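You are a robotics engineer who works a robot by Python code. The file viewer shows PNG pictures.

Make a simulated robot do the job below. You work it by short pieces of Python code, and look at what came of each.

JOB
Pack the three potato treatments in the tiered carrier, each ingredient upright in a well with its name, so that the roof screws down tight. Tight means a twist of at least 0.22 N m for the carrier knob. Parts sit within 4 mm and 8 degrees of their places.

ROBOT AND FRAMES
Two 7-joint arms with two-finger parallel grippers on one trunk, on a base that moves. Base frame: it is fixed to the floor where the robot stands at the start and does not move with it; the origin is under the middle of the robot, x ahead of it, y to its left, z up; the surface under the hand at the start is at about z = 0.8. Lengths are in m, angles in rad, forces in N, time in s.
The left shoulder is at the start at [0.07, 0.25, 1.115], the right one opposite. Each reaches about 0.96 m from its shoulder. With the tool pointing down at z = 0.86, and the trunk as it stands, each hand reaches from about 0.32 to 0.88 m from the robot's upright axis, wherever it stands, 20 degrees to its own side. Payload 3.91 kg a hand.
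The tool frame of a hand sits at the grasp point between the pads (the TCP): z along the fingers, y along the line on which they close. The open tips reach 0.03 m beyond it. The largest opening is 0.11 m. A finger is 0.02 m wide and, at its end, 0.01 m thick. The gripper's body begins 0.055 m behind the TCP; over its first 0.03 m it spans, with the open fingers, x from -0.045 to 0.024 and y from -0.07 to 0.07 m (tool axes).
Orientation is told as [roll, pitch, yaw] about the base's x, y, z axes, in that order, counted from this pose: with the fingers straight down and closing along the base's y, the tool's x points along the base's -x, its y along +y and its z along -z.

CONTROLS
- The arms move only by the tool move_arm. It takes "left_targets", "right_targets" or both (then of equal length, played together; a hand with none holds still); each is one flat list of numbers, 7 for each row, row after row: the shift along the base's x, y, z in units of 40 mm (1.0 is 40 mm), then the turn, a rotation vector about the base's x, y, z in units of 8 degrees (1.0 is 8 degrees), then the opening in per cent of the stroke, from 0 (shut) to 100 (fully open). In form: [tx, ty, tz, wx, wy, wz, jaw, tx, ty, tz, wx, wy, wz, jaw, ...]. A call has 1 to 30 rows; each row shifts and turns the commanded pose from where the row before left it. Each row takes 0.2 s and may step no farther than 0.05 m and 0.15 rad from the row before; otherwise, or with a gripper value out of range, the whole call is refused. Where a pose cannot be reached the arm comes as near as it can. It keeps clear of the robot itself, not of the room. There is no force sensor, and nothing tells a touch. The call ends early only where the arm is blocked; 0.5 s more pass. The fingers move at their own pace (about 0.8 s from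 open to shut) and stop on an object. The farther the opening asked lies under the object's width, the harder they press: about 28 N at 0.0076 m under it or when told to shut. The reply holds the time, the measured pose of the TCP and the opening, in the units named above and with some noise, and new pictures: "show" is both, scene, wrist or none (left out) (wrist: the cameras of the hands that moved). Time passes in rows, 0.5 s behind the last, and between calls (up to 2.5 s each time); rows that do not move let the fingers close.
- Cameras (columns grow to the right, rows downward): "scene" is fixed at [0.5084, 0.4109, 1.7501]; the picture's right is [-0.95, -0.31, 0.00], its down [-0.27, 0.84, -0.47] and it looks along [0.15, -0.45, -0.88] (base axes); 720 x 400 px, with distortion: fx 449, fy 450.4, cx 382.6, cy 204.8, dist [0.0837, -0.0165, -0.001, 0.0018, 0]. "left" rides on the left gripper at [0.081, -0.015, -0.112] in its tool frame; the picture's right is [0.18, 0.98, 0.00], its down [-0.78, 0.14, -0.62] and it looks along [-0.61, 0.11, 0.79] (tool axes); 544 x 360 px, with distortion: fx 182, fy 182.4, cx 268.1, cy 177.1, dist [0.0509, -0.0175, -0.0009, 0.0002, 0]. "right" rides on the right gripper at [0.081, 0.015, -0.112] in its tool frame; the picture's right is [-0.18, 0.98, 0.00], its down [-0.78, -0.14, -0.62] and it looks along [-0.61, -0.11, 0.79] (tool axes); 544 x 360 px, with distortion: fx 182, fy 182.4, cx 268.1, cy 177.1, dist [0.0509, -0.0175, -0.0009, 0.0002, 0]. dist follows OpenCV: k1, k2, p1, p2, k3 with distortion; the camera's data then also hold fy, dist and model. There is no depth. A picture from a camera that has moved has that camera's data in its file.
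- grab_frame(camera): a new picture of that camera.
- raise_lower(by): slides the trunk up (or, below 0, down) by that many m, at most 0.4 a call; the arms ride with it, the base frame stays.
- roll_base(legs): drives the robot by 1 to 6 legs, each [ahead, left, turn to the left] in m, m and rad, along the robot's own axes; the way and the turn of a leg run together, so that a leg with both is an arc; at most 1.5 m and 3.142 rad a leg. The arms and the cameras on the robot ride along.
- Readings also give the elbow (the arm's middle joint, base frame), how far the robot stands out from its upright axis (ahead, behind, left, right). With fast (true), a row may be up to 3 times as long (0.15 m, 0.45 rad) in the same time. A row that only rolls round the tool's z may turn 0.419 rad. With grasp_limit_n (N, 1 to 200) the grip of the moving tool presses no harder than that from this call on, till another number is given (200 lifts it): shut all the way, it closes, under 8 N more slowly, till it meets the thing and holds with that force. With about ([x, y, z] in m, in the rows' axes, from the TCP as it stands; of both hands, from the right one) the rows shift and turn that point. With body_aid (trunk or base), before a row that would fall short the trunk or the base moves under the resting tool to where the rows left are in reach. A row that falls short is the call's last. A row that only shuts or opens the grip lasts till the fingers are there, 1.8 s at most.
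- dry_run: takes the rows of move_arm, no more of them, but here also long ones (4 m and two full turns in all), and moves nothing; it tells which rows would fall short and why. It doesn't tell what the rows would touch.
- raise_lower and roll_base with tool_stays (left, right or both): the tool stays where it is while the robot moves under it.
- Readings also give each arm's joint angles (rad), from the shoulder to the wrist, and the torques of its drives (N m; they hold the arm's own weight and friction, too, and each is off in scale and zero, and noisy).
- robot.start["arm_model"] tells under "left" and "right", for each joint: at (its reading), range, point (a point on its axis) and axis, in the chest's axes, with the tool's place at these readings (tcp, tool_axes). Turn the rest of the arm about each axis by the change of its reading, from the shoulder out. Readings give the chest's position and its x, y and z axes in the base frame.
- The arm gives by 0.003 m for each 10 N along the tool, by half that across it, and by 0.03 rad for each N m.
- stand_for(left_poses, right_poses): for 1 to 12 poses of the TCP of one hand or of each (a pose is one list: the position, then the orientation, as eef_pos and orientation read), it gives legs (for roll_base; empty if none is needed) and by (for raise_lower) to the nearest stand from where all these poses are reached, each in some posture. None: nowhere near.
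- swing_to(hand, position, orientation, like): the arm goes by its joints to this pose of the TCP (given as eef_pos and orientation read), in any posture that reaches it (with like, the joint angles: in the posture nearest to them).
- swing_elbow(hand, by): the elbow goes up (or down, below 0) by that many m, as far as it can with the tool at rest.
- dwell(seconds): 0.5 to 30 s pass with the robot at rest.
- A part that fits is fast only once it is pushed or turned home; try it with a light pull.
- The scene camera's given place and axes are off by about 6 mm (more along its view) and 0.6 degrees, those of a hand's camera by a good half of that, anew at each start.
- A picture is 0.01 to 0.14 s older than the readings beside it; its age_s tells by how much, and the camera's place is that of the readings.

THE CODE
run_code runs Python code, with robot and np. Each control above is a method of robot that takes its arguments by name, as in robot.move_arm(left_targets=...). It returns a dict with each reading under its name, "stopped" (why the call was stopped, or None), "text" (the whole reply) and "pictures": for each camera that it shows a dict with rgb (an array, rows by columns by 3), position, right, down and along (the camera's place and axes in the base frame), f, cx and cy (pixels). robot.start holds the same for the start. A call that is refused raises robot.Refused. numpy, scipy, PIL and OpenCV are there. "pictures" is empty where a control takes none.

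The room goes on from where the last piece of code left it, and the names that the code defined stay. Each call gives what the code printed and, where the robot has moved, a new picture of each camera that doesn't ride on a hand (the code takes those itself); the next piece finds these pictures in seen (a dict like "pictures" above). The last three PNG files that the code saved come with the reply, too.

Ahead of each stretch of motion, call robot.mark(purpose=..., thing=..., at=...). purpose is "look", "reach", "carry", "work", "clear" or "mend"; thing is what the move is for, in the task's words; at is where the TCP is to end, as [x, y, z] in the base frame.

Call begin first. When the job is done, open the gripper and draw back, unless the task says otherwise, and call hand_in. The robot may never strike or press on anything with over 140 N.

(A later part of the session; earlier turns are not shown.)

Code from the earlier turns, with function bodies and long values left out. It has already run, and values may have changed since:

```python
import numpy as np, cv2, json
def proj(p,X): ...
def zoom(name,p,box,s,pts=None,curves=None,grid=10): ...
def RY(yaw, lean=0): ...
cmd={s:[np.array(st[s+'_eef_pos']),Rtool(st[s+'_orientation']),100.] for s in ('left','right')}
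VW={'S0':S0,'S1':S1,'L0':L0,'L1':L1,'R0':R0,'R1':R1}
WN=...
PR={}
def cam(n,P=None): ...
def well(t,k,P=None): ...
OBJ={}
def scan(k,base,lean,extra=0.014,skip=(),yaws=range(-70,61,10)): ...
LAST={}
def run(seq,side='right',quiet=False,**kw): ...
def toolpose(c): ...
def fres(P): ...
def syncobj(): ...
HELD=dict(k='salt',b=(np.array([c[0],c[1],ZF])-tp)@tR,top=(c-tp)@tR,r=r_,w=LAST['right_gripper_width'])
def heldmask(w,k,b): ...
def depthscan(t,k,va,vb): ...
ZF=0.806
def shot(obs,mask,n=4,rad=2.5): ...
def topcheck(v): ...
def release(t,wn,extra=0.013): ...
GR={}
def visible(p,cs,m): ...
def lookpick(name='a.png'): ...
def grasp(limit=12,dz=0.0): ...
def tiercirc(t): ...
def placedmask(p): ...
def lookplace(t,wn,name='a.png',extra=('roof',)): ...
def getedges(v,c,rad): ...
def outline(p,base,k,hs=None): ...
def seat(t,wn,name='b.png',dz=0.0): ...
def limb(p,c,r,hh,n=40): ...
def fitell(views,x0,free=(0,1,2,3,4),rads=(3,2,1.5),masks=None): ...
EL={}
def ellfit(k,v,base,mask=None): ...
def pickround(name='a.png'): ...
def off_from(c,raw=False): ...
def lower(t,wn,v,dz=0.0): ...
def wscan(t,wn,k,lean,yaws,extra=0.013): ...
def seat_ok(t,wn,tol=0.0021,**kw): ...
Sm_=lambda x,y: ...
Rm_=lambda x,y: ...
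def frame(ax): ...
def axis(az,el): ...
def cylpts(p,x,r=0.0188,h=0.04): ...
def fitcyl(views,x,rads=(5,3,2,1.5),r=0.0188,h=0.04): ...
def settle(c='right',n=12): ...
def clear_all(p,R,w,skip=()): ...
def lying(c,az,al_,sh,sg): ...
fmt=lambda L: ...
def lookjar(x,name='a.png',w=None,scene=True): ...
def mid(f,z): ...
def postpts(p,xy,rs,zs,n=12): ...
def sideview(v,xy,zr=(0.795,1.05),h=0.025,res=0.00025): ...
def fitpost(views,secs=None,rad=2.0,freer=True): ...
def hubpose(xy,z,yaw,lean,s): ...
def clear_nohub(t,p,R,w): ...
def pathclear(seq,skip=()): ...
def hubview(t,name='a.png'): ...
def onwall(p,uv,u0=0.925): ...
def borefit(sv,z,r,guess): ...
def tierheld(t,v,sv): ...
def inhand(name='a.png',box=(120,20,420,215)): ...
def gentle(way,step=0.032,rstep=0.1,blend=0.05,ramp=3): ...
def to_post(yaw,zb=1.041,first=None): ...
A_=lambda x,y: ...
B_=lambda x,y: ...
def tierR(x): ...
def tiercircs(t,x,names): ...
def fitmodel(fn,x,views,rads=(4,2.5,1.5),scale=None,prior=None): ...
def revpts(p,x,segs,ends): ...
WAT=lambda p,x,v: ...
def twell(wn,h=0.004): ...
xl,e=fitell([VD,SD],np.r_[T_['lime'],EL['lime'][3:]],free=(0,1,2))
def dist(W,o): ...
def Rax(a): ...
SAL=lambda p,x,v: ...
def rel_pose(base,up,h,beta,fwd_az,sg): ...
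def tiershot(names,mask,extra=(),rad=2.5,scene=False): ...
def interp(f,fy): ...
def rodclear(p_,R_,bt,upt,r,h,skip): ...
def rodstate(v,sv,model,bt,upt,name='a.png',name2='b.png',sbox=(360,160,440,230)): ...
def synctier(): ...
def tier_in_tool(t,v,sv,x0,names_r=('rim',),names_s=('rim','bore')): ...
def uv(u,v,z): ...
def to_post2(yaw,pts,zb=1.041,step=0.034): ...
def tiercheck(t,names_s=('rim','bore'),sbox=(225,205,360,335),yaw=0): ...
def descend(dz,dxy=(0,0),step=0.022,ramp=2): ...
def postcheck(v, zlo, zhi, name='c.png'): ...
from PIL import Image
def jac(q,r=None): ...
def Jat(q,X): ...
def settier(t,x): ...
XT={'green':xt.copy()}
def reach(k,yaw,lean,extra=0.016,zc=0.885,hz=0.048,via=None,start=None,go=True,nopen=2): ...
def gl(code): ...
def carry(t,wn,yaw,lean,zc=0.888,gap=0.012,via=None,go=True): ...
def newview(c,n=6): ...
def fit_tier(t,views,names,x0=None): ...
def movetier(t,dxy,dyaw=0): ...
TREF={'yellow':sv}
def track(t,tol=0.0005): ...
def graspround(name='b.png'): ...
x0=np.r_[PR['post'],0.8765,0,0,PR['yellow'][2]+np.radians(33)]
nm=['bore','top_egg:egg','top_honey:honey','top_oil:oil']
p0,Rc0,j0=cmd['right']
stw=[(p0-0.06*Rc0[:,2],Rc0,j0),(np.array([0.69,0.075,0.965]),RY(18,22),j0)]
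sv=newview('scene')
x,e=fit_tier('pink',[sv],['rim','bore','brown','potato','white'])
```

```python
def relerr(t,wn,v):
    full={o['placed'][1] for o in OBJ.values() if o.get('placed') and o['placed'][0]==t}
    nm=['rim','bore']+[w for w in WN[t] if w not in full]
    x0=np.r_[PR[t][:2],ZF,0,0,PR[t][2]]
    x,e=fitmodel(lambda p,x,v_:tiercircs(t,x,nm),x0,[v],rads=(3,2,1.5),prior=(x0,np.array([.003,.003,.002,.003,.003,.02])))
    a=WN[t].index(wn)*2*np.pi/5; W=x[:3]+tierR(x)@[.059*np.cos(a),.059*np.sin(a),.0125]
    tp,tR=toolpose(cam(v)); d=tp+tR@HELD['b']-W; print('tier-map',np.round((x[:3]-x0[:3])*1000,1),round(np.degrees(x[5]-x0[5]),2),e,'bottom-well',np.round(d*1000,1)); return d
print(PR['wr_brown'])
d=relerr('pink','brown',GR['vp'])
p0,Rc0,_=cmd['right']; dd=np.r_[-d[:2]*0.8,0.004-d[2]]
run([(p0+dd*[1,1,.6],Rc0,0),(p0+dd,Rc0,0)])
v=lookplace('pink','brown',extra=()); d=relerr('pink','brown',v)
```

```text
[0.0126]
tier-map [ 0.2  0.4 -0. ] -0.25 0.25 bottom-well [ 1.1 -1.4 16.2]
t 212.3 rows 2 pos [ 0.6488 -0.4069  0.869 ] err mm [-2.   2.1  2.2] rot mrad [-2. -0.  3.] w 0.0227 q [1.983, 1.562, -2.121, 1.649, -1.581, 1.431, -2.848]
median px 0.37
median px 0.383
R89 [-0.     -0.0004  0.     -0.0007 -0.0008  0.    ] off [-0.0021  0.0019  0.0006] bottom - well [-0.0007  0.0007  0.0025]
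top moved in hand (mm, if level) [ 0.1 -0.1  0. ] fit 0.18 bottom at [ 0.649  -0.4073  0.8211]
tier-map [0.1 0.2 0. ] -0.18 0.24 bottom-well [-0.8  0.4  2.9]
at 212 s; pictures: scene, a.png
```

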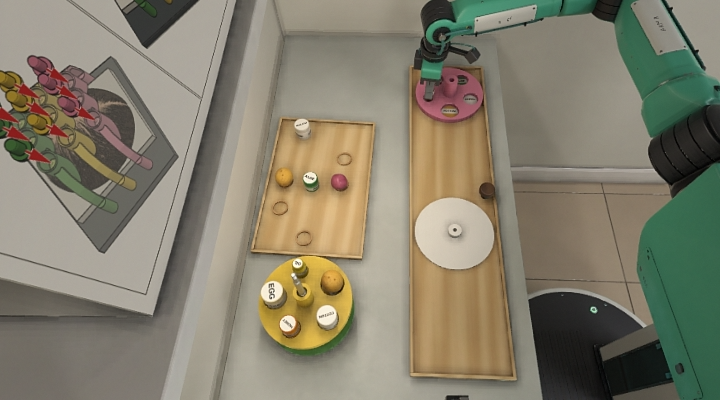

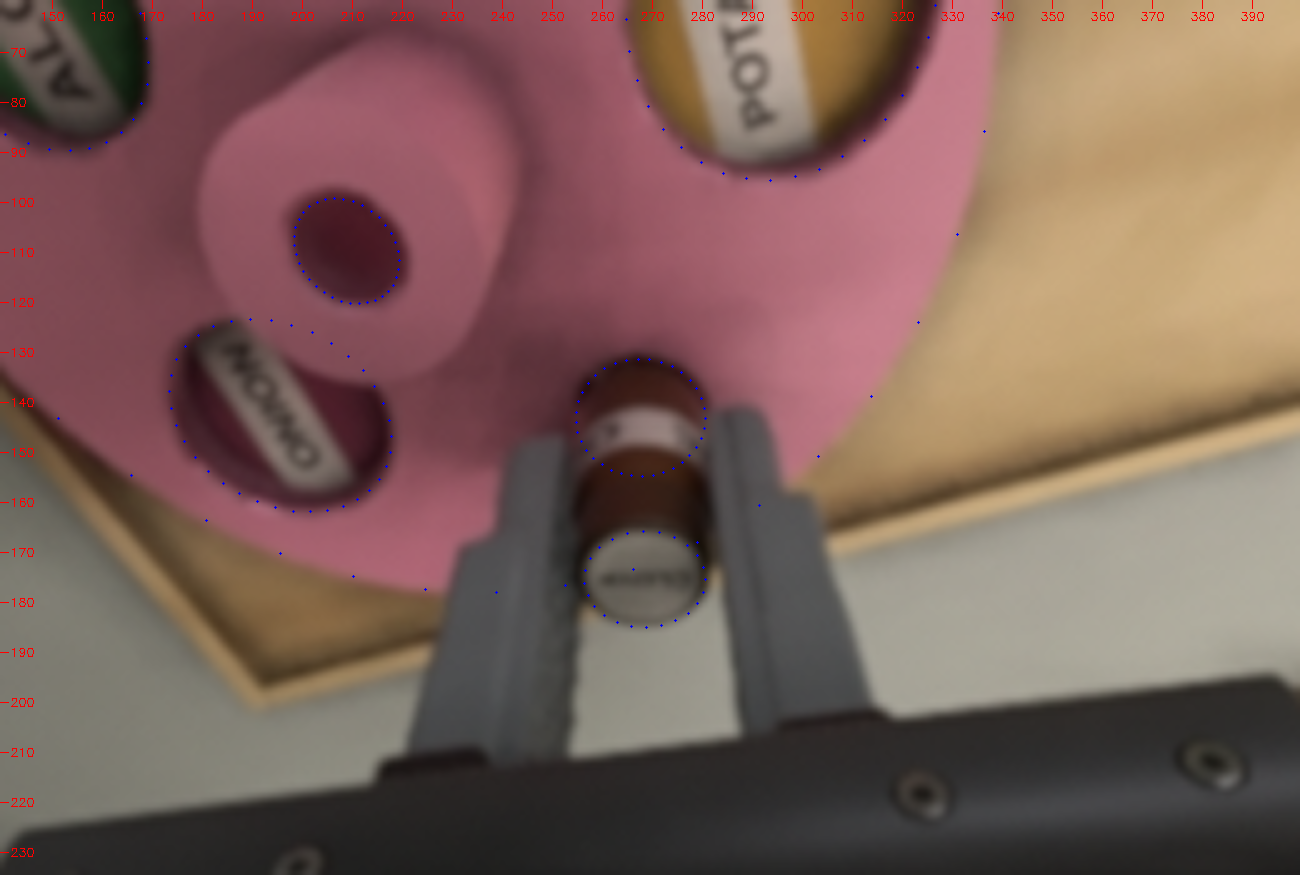

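```python
PR['bore_pink'][0]=0.0066
seat_ok('pink','brown',dz=-0.001) if False else None
lower('pink','brown',GR['vp'],-0.001); v=lookplace('pink','brown','b.png',extra=()); d=relerr('pink','brown',v)
assert np.hypot(*d[:2])<0.0021 and d[2]<-0.0062
release('pink','brown')
print(scan('onion',OBJ['onion']['p'],0,0.016)); _=wscan('pink','onion','onion',0,range(-70,11,10))
reach('onion',-25,0); p=lookpick(); track('pink')
k='onion'; x,e=ellfit(k,GR['v'],OBJ[k]['p']); print(k,'seen - map',np.round((x[:2]-OBJ[k]['p'][:2])*1000,1),round(e,2))
zoom('a.png',p,(200,80,340,205),7,curves=[proj(p,limb(p,x[:3],*x[3:])[0])])
```

```text
shift [ 0.0008 -0.0009 -0.0104]
t 213.2 rows 3 pos [ 0.6492 -0.4061  0.8587] err mm [-2.4  3.8  2.3] rot mrad [-2. -0.  3.] w 0.0227 q [1.962, 1.553, -2.129, 1.642, -1.58, 1.4, -2.848]
median px 0.507
median px 0.33
R90 [-0.0015  0.0006  0.0001  0.0003  0.0009  0.001 ] off [-0.0021  0.0024  0.0004] bottom - well [ 0.0001  0.001  -0.0085]
top moved in hand (mm, if level) [ 0.1 -0.   0. ] fit 0.17 bottom at [ 0.6498 -0.4069  0.81  ]
tier-map [0.1 0.4 0.1] -0.24 0.23 bottom-well [-0.   0.7 -8.3]
-70:7alo -60:6alo -50:7alo -40:11 -30:18 -20:25 -10:31 0:36 10:41 20:45 30:40 40:35 50:30 60:23
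-70:24tier -60:29tier -50:31brow -40:24brow -30:19brow -20:16brow -10:16brow 0:17brow 10:14tier
clearance (np.float64(21.2), 'aloe') (np.float64(29.6), 'aloe')
12 every row is in reach [('brown', 6), ('brown', 20), ('brown', 26), ('brown', 43), ('brown', 75), ('tier_p', 107), ('tier_p', 138), ('aloe', 122), ('aloe', 91), ('aloe', 67), ('aloe', 44), ('aloe', 30)]
t 216.7 rows 12 pos [ 0.7829 -0.0854  0.8968] err mm [-1.   2.3  0.5] rot mrad [-4. -0.  1.] w 0.0548 q [1.798, 0.777, -2.04, 1.283, -1.325, 1.326, -1.916]
median px 0.3
median px 0.3
R91 [] [0. 0. 0. 0. 0. 0.] off [-0.0013  0.0022 -0.    ]
pink slid mm [ 0.1 -0. ] deg -0.13 0.19
onion seen - map [-0.6 -1.8] 0.4
at 217 s; pictures: scene, b.png, a.png
```

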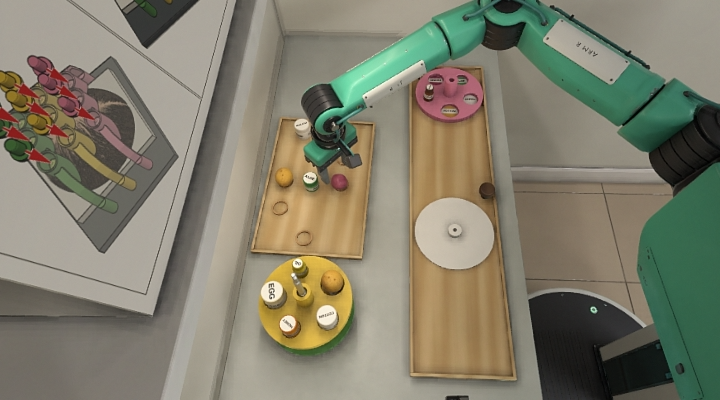

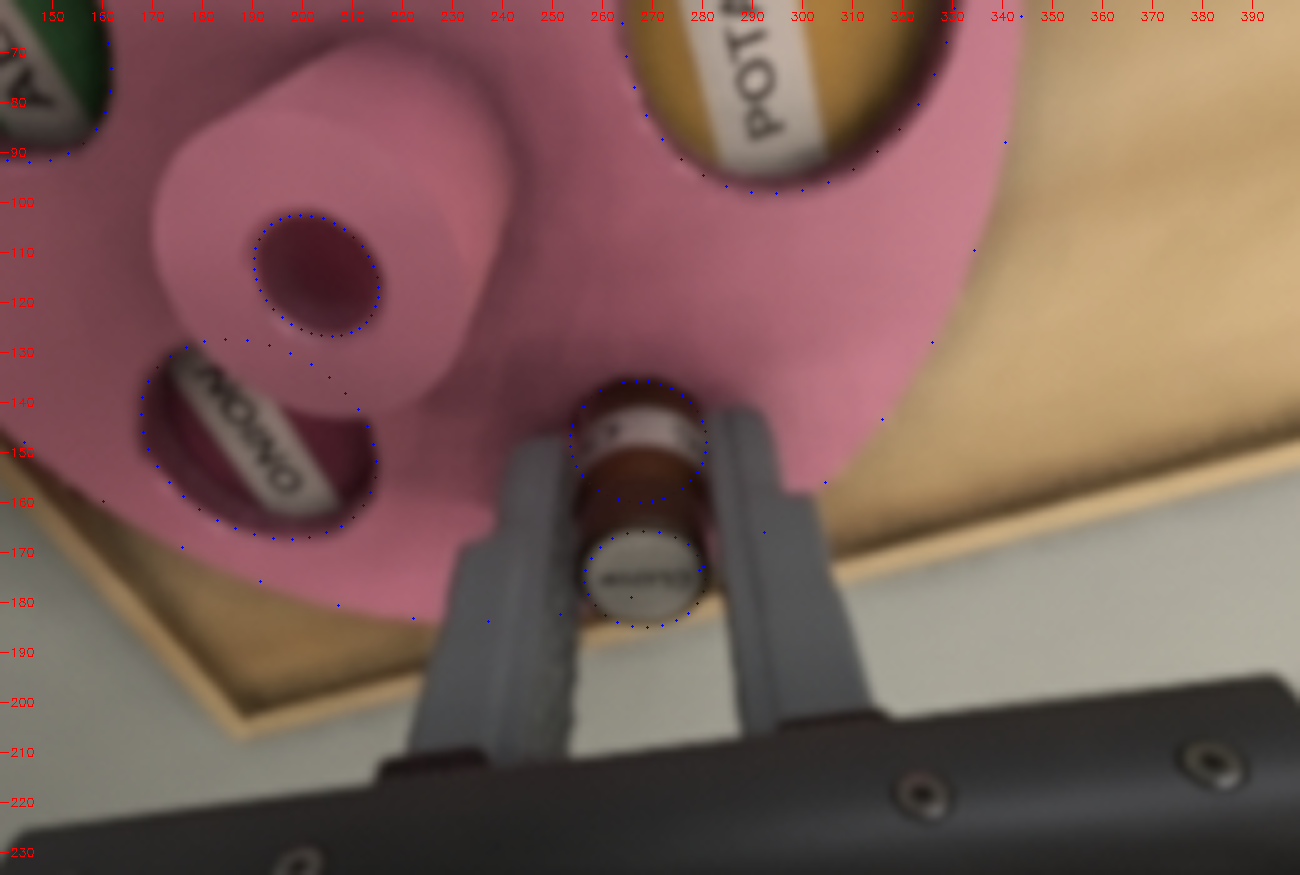

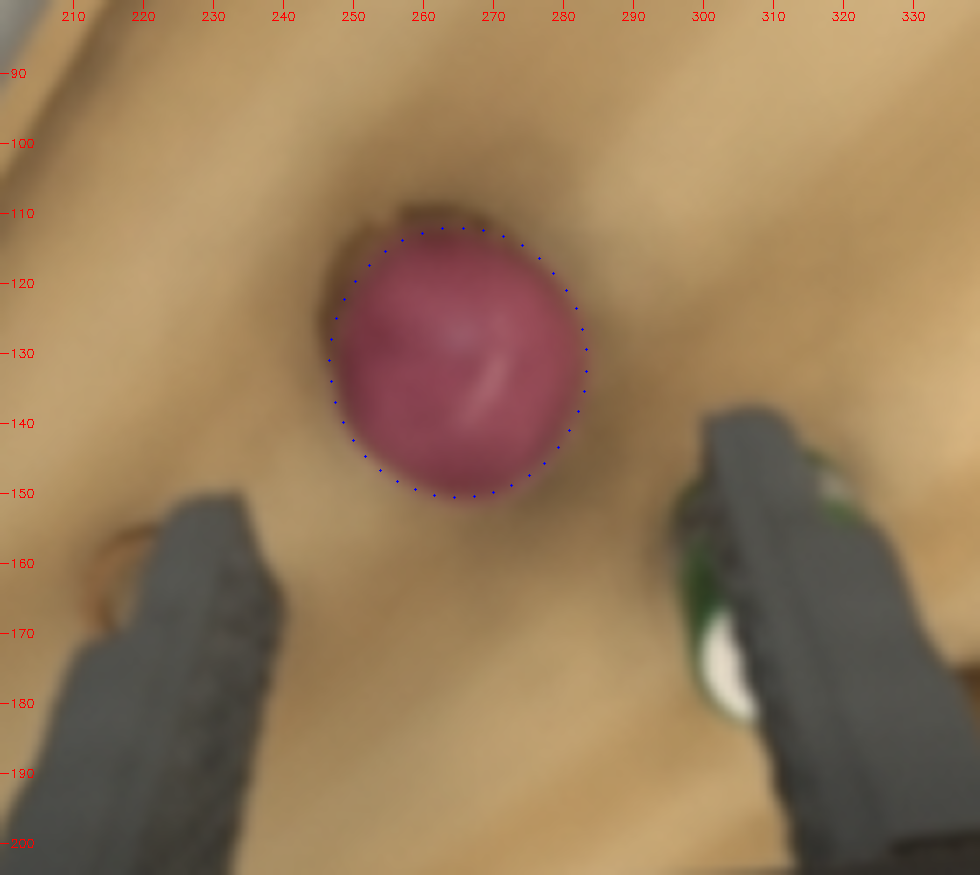

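```python
OBJ['onion']['p'][:2]+=0.7*(x[:2]-OBJ['onion']['p'][:2])
graspround()
carry('pink','onion',-40,0,zc=0.874)
v=lookplace('pink','onion',extra=()); d=relerr('pink','onion',v)
```

```text
t 219.4 rows 5 pos [ 0.7792 -0.0862  0.8476] err mm [-3.4  3.  -0.2] rot mrad [-4. -0.  1.] w 0.0377 q [1.721, 0.777, -2.044, 1.283, -1.358, 1.255, -1.909]
median px 0.3
median px 0.3
R93 [] bottom in tool [-0.     -0.0004  0.042 ] planned [0.     0.     0.0418]
outline fit b [ 0.0003 -0.0012  0.042 ] 0.41
14 every row is in reach hand ('brown', 23) load [32, 38, 69, 101, 137, 143, 109, 79, 45, 14, 11, 22, 24, 12]
t 223.1 rows 14 pos [ 0.649 -0.478  0.875] err mm [-1.5  1.4  1.9] rot mrad [ 1. -3. -1.] w 0.0376 q [1.96, 1.623, -2.054, 1.52, -1.585, 1.468, -2.19]
median px 0.412
median px 0.442
R94 [-0.0003  0.0005  0.0007  0.0007 -0.0003  0.0003] off [-0.0017  0.0014  0.0003] bottom - well [ 0.0014 -0.0014  0.014 ]
tier-map [-0.1  0.1  0.5] -0.15 0.27 bottom-well [ 1.6 -1.6 13.4]
at 223 s; pictures: scene, b.png, a.png
```

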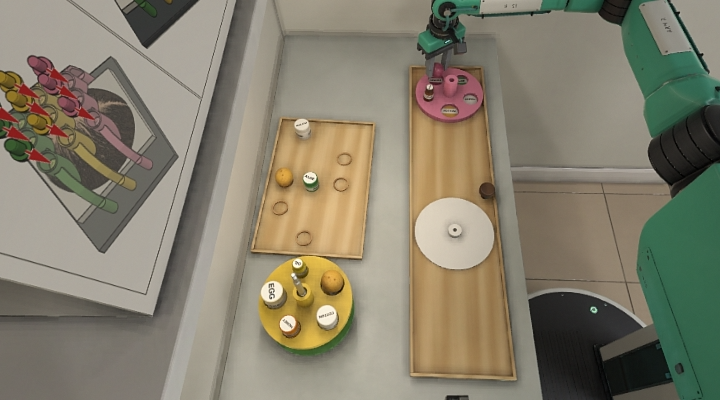

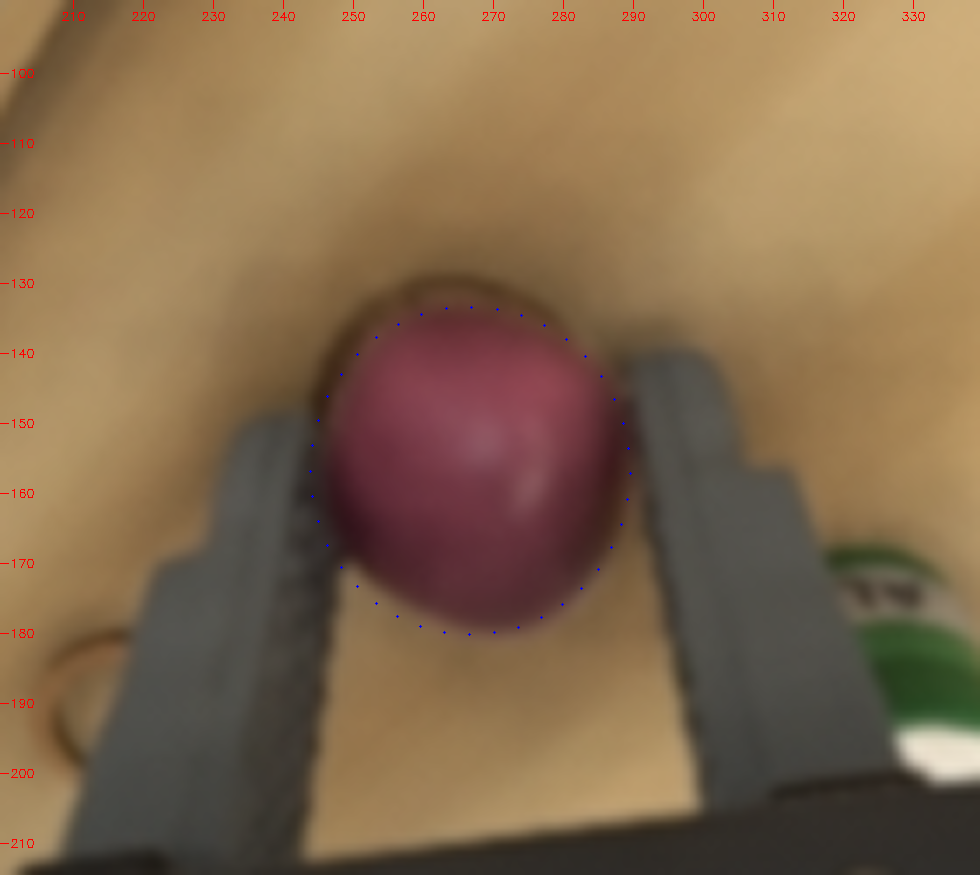

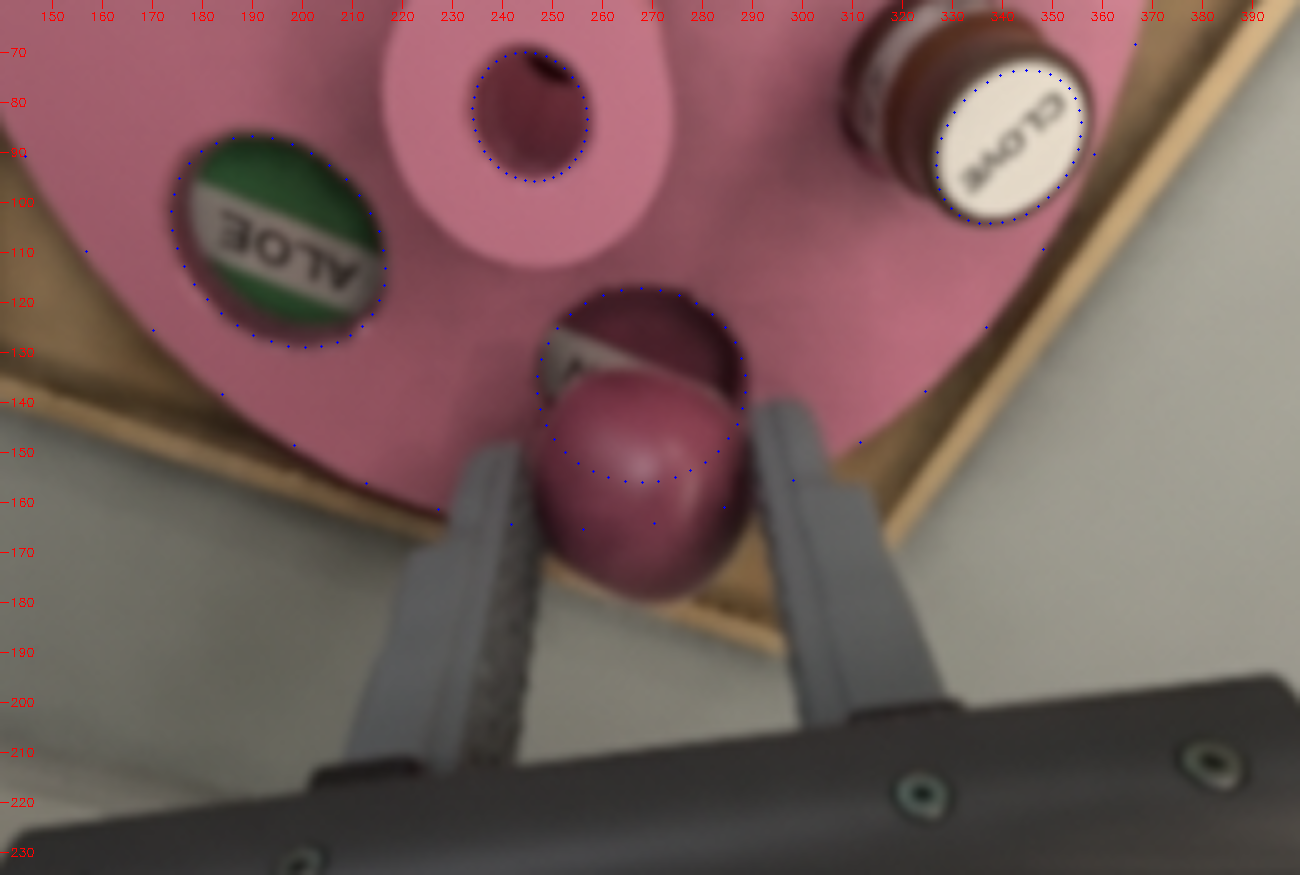

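```python
def seat2(t,wn,d,dz=0.0,gain=0.55):
    p0,Rc0,_=cmd['right']; dd=np.r_[-d[:2]*gain,-0.0085+dz-d[2]]
    run([(p0+dd*[1,1,0.35],Rc0,0),(p0+dd*[1,1,0.75],Rc0,0),(p0+dd,Rc0,0)])
    v=lookplace(t,wn,'b.png',extra=()); d=relerr(t,wn,v)
    assert np.hypot(*d[:2])<0.0022 and d[2]<-0.0062
seat2('pink','onion',d); release('pink','onion')
print(scan('aloe',OBJ['aloe']['p'],0,0.016)); _=wscan('pink','aloe','aloe',0,range(-110,-49,10))
reach('aloe',-55,0); p=lookpick(); track('pink')
```

```text
t 224.0 rows 3 pos [ 0.6492 -0.4766  0.8534] err mm [-0.5  2.   2.2] rot mrad [ 3. -5. -1.] w 0.0376 q [1.922, 1.614, -2.077, 1.518, -1.578, 1.407, -2.185]
median px 0.398
median px 0.407
R95 [ 0.0003  0.0001  0.0005  0.0003 -0.0008  0.0001] off [-0.0016  0.0018  0.0006] bottom - well [ 0.0007  0.0005 -0.0071]
tier-map [0.1 0.2 0.6] -0.06 0.21 bottom-well [ 0.7  0.2 -7.8]
-70:10 -60:10 -50:13 -40:18 -30:23 -20:29 -10:34 0:38 10:39 20:35 30:30 40:25 50:19 60:14
-110:19onio -100:16onio -90:15onio -80:16onio -70:16onio -60:13tier -50:8tier
clearance (np.float64(11.7), 'pot1') (np.float64(29.8), 'pot1')
15 every row is in reach [('onion', 6), ('brown', 30), ('brown', 30), ('brown', 27), ('brown', 28), ('brown', 52), ('brown', 86), ('tier_p', 118), ('jarA', 125), ('jarA', 110), ('jarA', 104), ('pot1', 91), ('pot1', 66), ('pot1', 44), ('pot1', 30)]
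t 228.8 rows 15 pos [ 0.8472 -0.0624  0.9022] err mm [ 0.3  3.8 -0.3] rot mrad [ 1. -0.  3.] w 0.0503 q [1.719, 0.609, -1.979, 0.935, -1.278, 1.382, -1.56]
median px 0.135
median px 0.13
R96 ['aloe'] [ 0.0007  0.0003 -0.      0.0004 -0.0009 -0.0002] off [-0.0011  0.0028 -0.0002]
aloe seen - map [-0.1 -0.   0. ] 0.01565326341094598 0.052790857494528984
pink slid mm [ 0.2 -0. ] deg -0.14 0.19
at 229 s; pictures: scene, b.png, a.png
```

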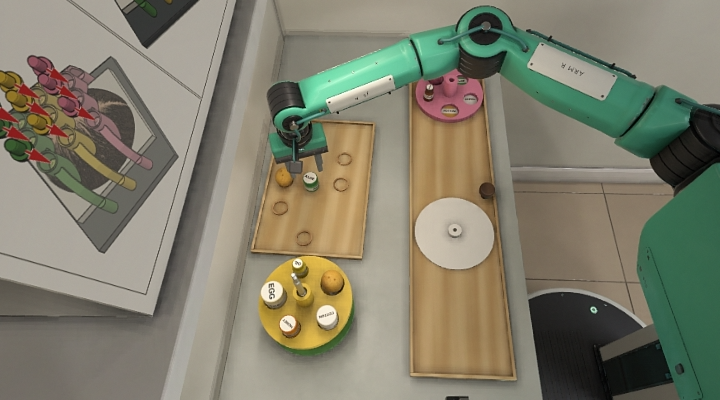

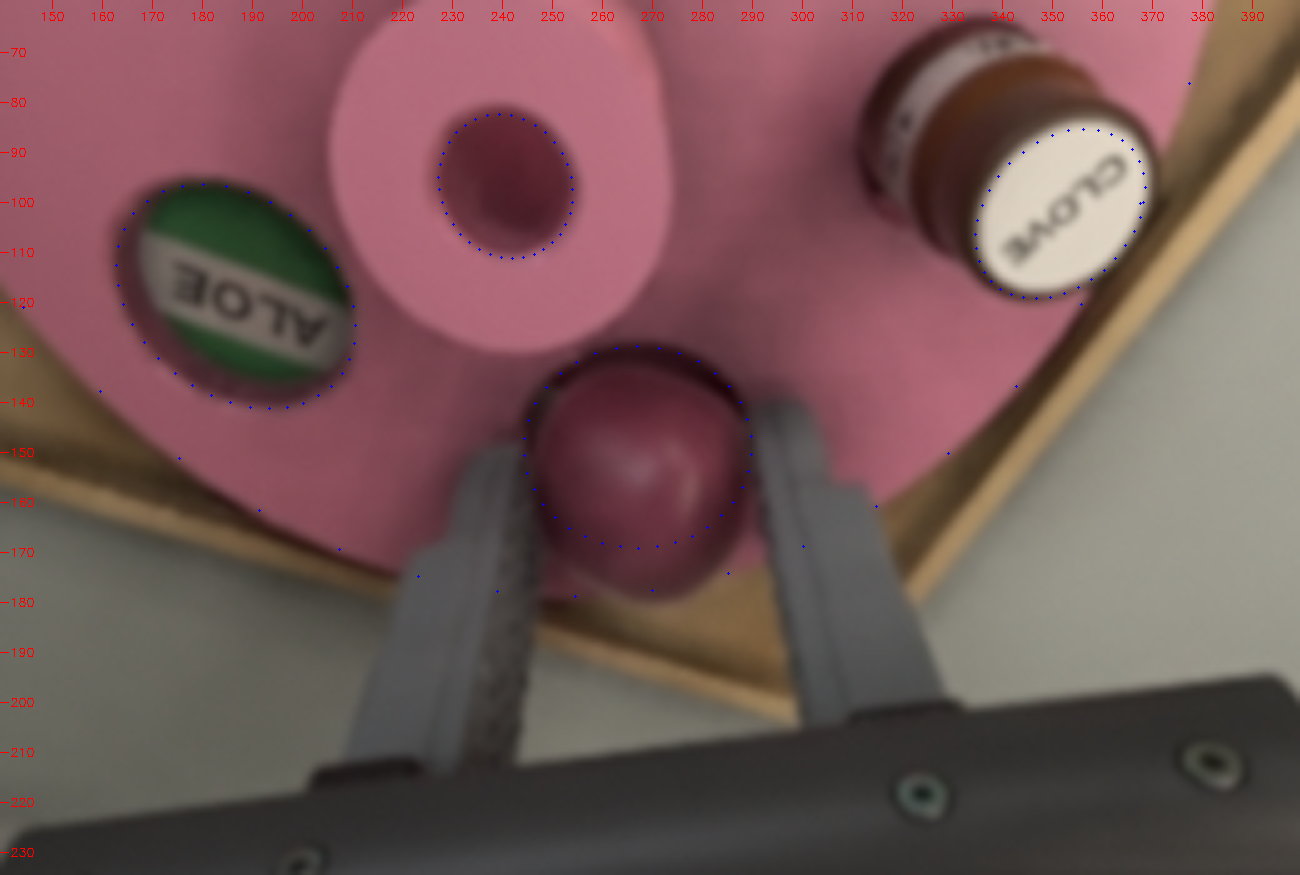

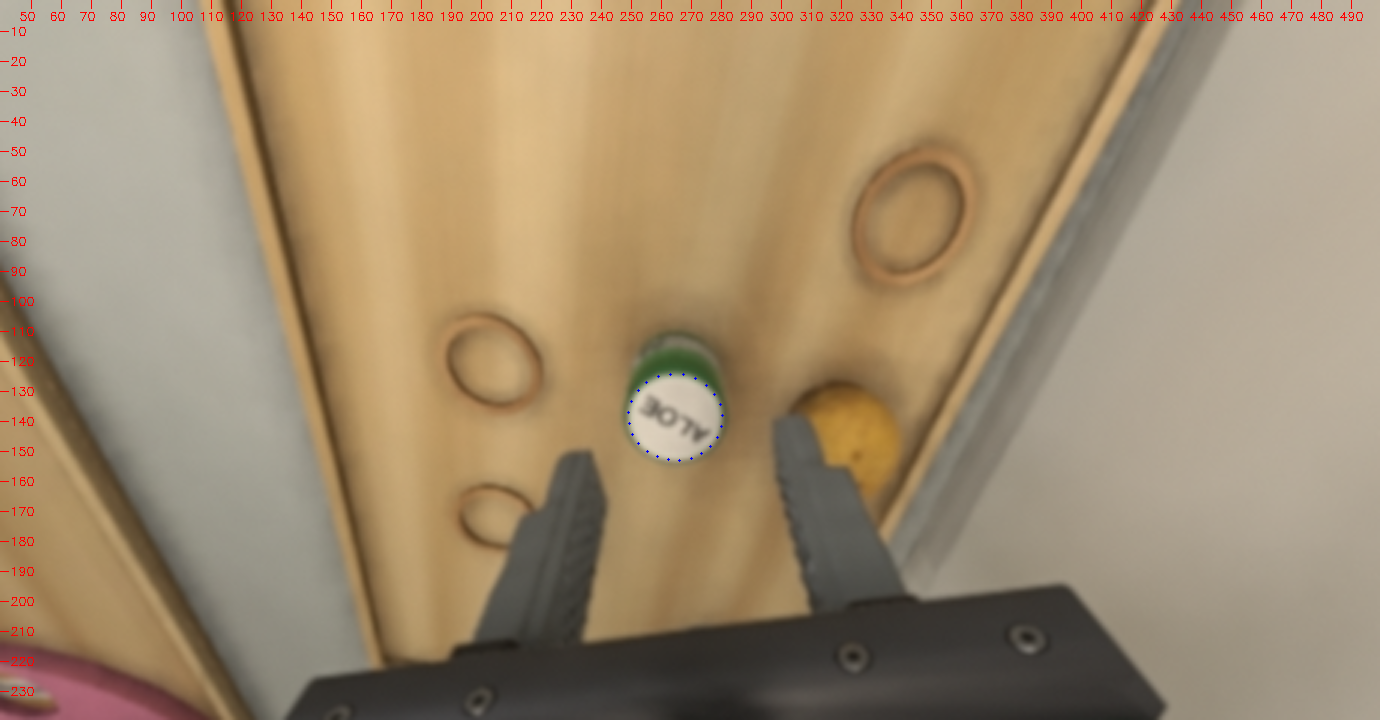

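```python
p=grasp()
carry('pink','aloe',-72,0,zc=0.884,gap=0.009)
v=lookplace('pink','aloe',extra=()); d=relerr('pink','aloe',v); print(LAST['right_elbow'])
```

```text
t 230.6 rows 5 pos [ 0.8445 -0.065   0.855 ] err mm [-1.2  2.1  0.8] rot mrad [1. 3. 2.] w 0.034 q [1.676, 0.602, -2.028, 0.93, -1.255, 1.307, -1.566]
median px 0.3
median px 0.3
moved by grip [-0.7 -0.3] fit 0.21
R98 [] bottom in tool [0.0007 0.     0.0502] planned [0.    0.    0.048]
17 every row is in reach hand ('pot1', 20) load [31, 39, 67, 96, 113, 126, 147, 133, 100, 68, 32, 20, 17, 17, 22, 25, 9]
t 235.2 rows 17 pos [ 0.5813 -0.4981  0.8789] err mm [-2.9  1.9  0.7] rot mrad [ 1.  3. -0.] w 0.0337 q [2.093, 1.827, -2.059, 1.688, -1.695, 1.606, -1.646]
median px 0.267
median px 0.291
R99 [ 0.0009  0.0003 -0.0004  0.0001 -0.0013 -0.0006] off [-0.0021  0.0015 -0.0001] bottom - well [ 0.     -0.0011  0.0101]
top moved in hand (mm, if level) [-0.1 -0.1  0. ] fit 0.09 bottom at [ 0.5818 -0.4985  0.8287]
tier-map [-0.1 -0.1 -0.1] -0.11 0.18 bottom-well [ 0.2 -1.1 10.1]
[0.2182, -0.5691, 1.0616]
at 235 s; pictures: scene, a.png
```

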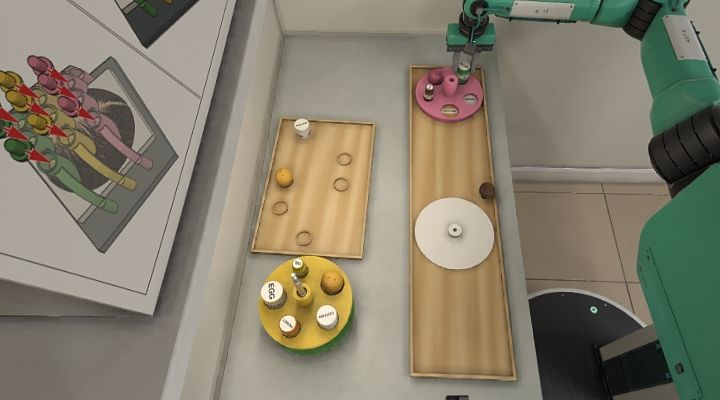

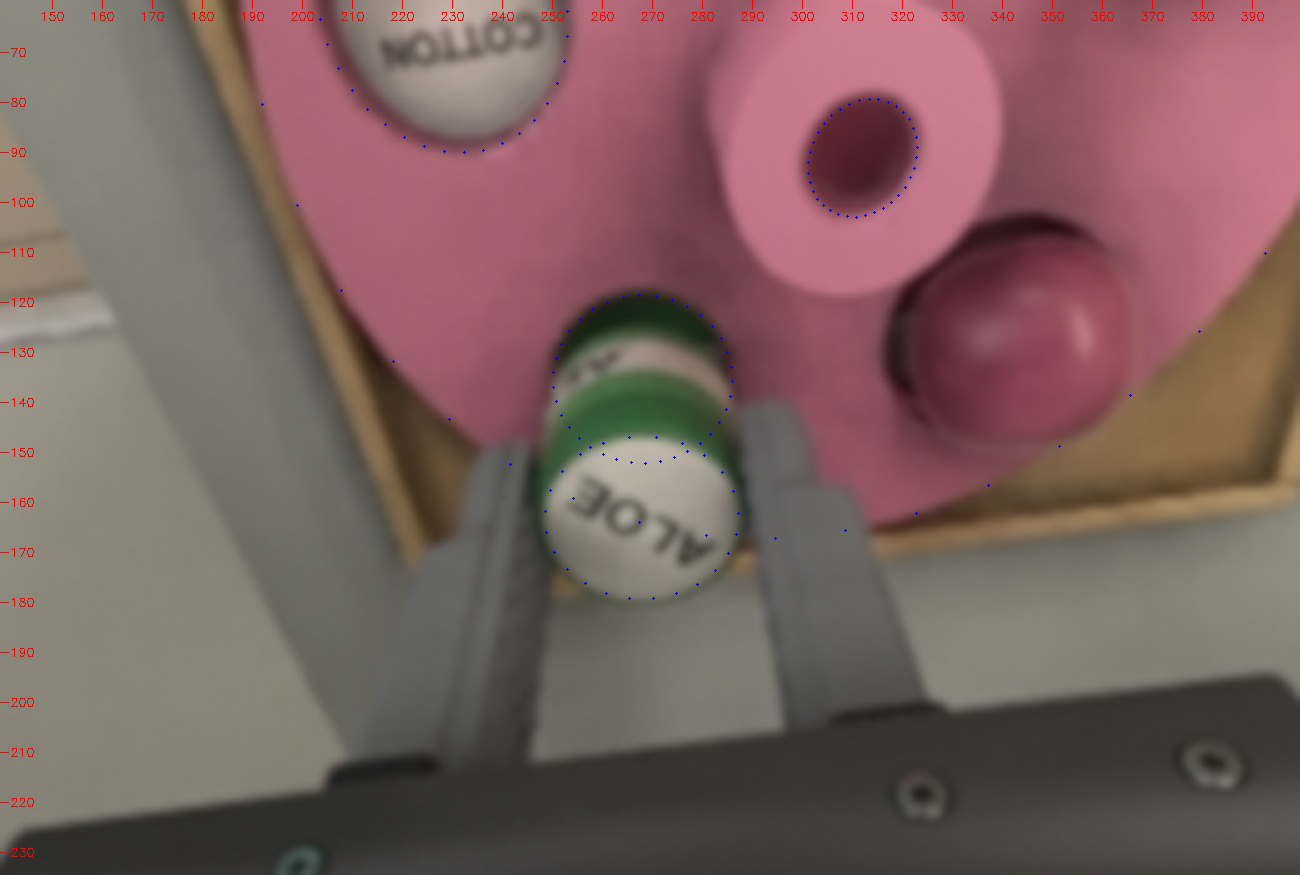

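```python
seat2('pink','aloe',d,gain=0.3); release('pink','aloe')
print(scan('pot1',OBJ['pot1']['p'],15,0.016)); _=wscan('pink','potato','pot1',15,range(-80,-19,10))
reach('pot1',-5,15); p=lookpick(); track('pink')
k='pot1'; x,e=ellfit(k,GR['v'],OBJ[k]['p']); print(k,'seen - map',np.round((x[:2]-OBJ[k]['p'][:2])*1000,1),round(e,2))
zoom('a.png',p,(200,80,340,205),7,curves=[proj(p,limb(p,x[:3],*x[3:])[0])])
```

```text
t 236.3 rows 3 pos [ 0.5811 -0.4982  0.8608] err mm [-3.   1.5  1.2] rot mrad [ 1.  3. -0.] w 0.0337 q [2.066, 1.824, -2.089, 1.684, -1.695, 1.55, -1.642]
median px 0.524
median px 0.284
R100 [ 0.001   0.0001  0.0014  0.0005 -0.001   0.0002] off [-0.0022  0.0017  0.0001] bottom - well [-0.0004 -0.0004 -0.0081]
top moved in hand (mm, if level) [ 0.  -0.4  0. ] fit 0.17 bottom at [ 0.5814 -0.4978  0.8104]
tier-map [-0.1 -0.1  0.3] -0.38 0.19 bottom-well [ 0.1 -0.5 -8.6]
-70:-7wal -60:-6wal -50:-3wal -40:3wal -30:10 -20:18 -10:27 0:33 10:39 20:41 30:35 40:29 50:22 60:13
-80:20brow -70:24brow -60:30brow -50:27tier -40:22tier -30:15tier -20:9tier
clearance (np.float64(29.9), 'wall') (np.float64(29.9), 'wall')
17 every row is in reach [('aloe', 6), ('tier_p', 24), ('tier_p', 27), ('tier_p', 21), ('tier_p', 25), ('brown', 26), ('brown', 47), ('brown', 81), ('tier_p', 116), ('jarA', 116), ('jarA', 99), ('jarA', 92), ('jarA', 82), ('jarA', 73), ('jarA', 80), ('jarA', 90), ('jarA', 88)]
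t 241.2 rows 17 pos [ 0.9074 -0.0559  0.8975] err mm [-1.1  2.7  0.9] rot mrad [-1. -1.  1.] w 0.059 q [1.698, 0.557, -1.993, 0.848, -1.429, 1.175, -2.416]
median px 0.215
median px 0.218
R101 ['jarA'] [-0.     -0.0001 -0.     -0.0002  0.0001 -0.    ] off [-0.0018  0.0018  0.0005]
pink slid mm [-0.2  0.6] deg -0.19 0.21
pot1 seen - map [-0.7  1.9] 0.32
at 241 s; pictures: scene, b.png, a.png
```

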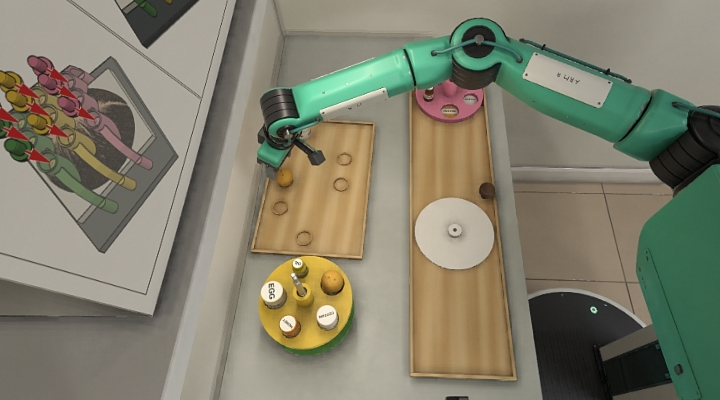

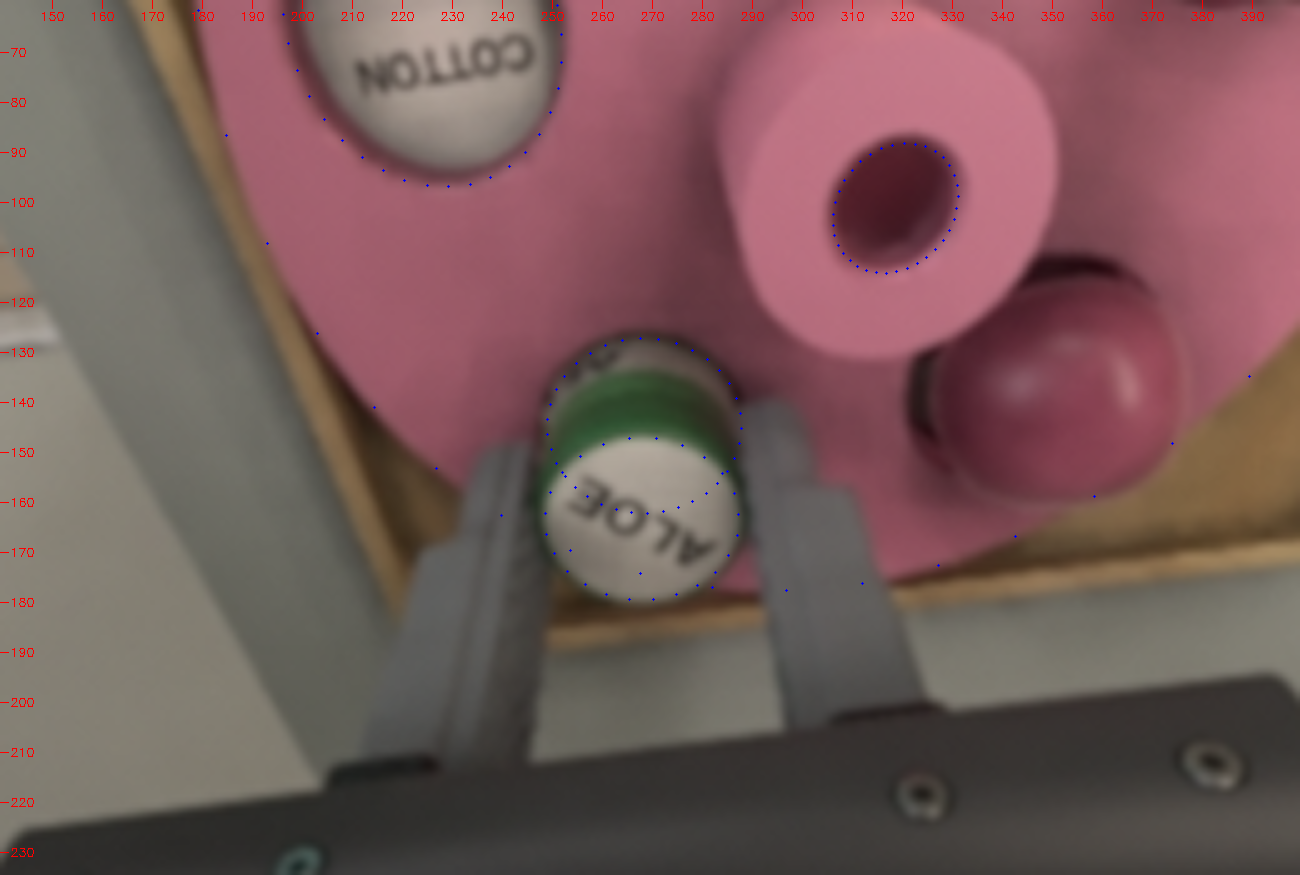

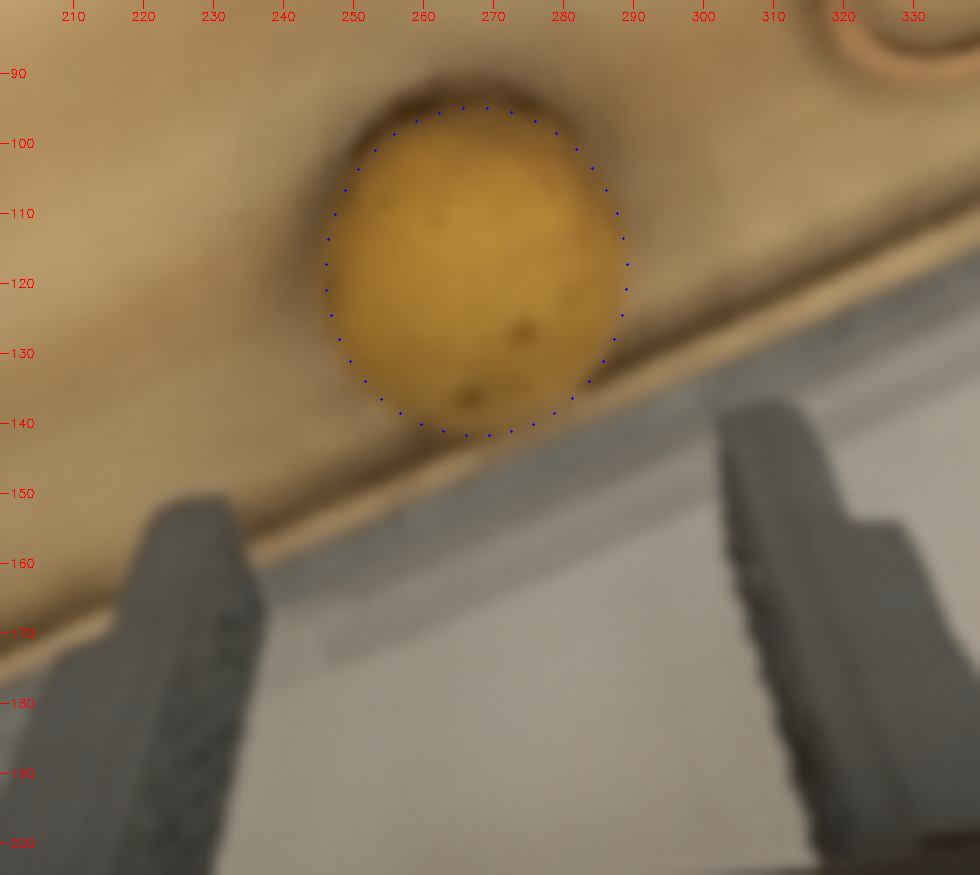

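```python
print(EL)
def crop(v,C,R=0.027,size=300,label=True):
    # rectified close-up, world-up at the top of the picture
    p=cam(v); o=np.array(p['position']); z=C-o; dist_=np.linalg.norm(z); z/=dist_; xr=np.cross(z,[0,0,1.]); xr/=np.linalg.norm(xr); yd=np.cross(z,xr)
    g=np.linspace(-R,R,size); G=C+g[None,:,None]*xr+g[:,None,None]*yd
    q=proj(p,G.reshape(-1,3)).reshape(size,size,2).astype(np.float32)
    im=cv2.remap(p['rgb'],q[...,0],q[...,1],cv2.INTER_CUBIC)
    if label: cv2.putText(im,'%s el%d az%d d%d'%(v,np.degrees(np.arcsin(-z[2])),np.degrees(np.arctan2(z[1],z[0])),dist_*1000),(3,14),0,0.5,(255,0,0),1)
    return im,(o,xr,yd,z)
def sheet(items,name,cols=5,**kw):
    L=[crop(v,C,**kw)[0] for v,C in items]
    while len(L)%cols: L.append(0*L[0])
    Image.fromarray(np.vstack([np.hstack(L[i:i+cols]) for i in range(0,len(L),cols)])).save(name)
def seenin(v,C,dmax=0.26):
    p=cam(v); d=C-np.array(p['position']); 
    if d@np.array(p['along'])<0.35*np.linalg.norm(d) or np.linalg.norm(d)>dmax: return False
    q=proj(p,C); return 15<q[0]<530 and 10<q[1]<205
RV=sorted([k for k in VW if k[0]=='R'],key=lambda k:int(k[1:]))
print([(v,np.round(toolpose(cam(v))[0],3).tolist()) for v in RV[:53]])
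print(PR['green0'])
```

```text
{'pot3': array([0.8085, 0.0704, 0.8262, 0.0216, 0.0217]), 'pot2': array([0.8926, 0.0155, 0.8261, 0.0218, 0.0219]), 'pot1': array([ 0.9119, -0.0571,  0.8252,  0.0214,  0.0229]), 'lime': array([ 0.8   , -0.1596,  0.8226,  0.0179,  0.019 ]), 'onion': array([ 0.7817, -0.0857,  0.8234,  0.0194,  0.0204])}
[('R0', [0.444, -0.232, 1.088]), ('R1', [0.491, -0.031, 1.088]), ('R2', [0.832, 0.01, 0.902]), ('R3', [0.834, 0.008, 0.854]), ('R4', [0.511, -0.193, 0.88]), ('R5', [0.512, -0.194, 0.858]), ('R6', [0.847, 0.102, 0.901]), ('R7', [0.848, 0.099, 0.855]), ('R8', [0.595, -0.262, 0.878]), ('R9', [0.596, -0.263, 0.859]), ('R10', [0.808, 0.073, 0.897]), ('R11', [0.809, 0.068, 0.849]), ('R12', [0.489, -0.261, 0.874]), ('R13', [0.488, -0.26, 0.853]), ('R14', [0.8, -0.159, 0.903]), ('R15', [0.799, -0.16, 0.846]), ('R16', [0.544, -0.306, 0.871]), ('R17', [0.544, -0.303, 0.851]), ('R18', [0.819, -0.23, 0.901]), ('R19', [0.818, -0.231, 0.854]), ('R20', [0.583, -0.196, 0.885]), ('R21', [0.584, -0.197, 0.885]), ('R22', [0.581, -0.194, 0.919]), ('R23', [0.554, -0.182, 0.895]), ('R24', [0.564, -0.175, 0.86]), ('R25', [0.552, -0.154, 0.856]), ('R26', [0.597, -0.195, 0.868]), ('R27', [0.601, -0.196, 0.849]), ('R28', [0.536, -0.249, 0.9]), ('R29', [0.537, -0.247, 0.86]), ('R30', [0.72, 0.212, 1.095]), ('R31', [0.583, -0.095, 0.965]), ('R32', [0.731, -0.103, 0.887]), ('R33', [0.734, -0.102, 0.844]), ('R34', [0.668, -0.118, 0.877]), ('R35', [0.666, -0.117, 0.857]), ('R36', [0.682, -0.181, 0.899]), ('R37', [0.682, -0.179, 0.844]), ('R38', [0.631, -0.149, 0.883]), ('R39', [0.625, -0.149, 0.861]), ('R40', [0.595, -0.027, 0.903]), ('R41', [0.595, -0.024, 0.865]), ('R42', [0.573, -0.058, 0.881]), ('R43', [0.572, -0.055, 0.863]), ('R44', [0.617, -0.094, 0.908]), ('R45', [0.615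, -0.091, 0.869]), ('R46', [0.603, -0.095, 0.896]), ('R47', [0.723, 0.213, 1.098]), ('R48', [0.72, 0.211, 0.937]), ('R49', [0.72, 0.215, 0.871]), ('R51', [0.72, 0.215, 0.871]), ('R52', [0.719, 0.214, 0.87]), ('R53', [0.696, 0.05, 0.903])]
[ 0.5454 -0.243   3.433 ]
at 241 s; pictures: none, as the robot has not moved
```

```python
def num(v): return int(v[1:])
def gwell(x,wn,h): a=WN['green'].index(wn)*2*np.pi/5; return x[:3]+tierR(x)@[.059*np.cos(a),.059*np.sin(a),h]
xg0=np.r_[PR['green0'][:2],ZF,0,0,PR['green0'][2]]
before=[(v,EL['lime'][:3]) for v in RV if num(v)<=15 and seenin(v,EL['lime'][:3],0.24)]+[(v,gwell(xg0,'lime',0.0217)) for v in RV if 17<=num(v)<=29 and seenin(v,gwell(xg0,'lime',0.0217),0.2)]
Cg=gwell(XT['green'],'lime',0.0217)
after=[(v,Cg) for v in RV if 49<=num(v)<=75 and seenin(v,Cg,0.26)]+[(v,xl[:3]) for v in ('R36','R37')]
print([v for v,_ in before],[v for v,_ in after])
sheet(before[:15],'a.png'); sheet(after[:10],'b.png')
```

```text
['R3', 'R14', 'R15', 'R17', 'R20', 'R21', 'R28', 'R29'] ['R49', 'R51', 'R52', 'R53', 'R54', 'R57', 'R58', 'R61', 'R64', 'R36', 'R37']
at 241 s; pictures: a.png, b.png
```

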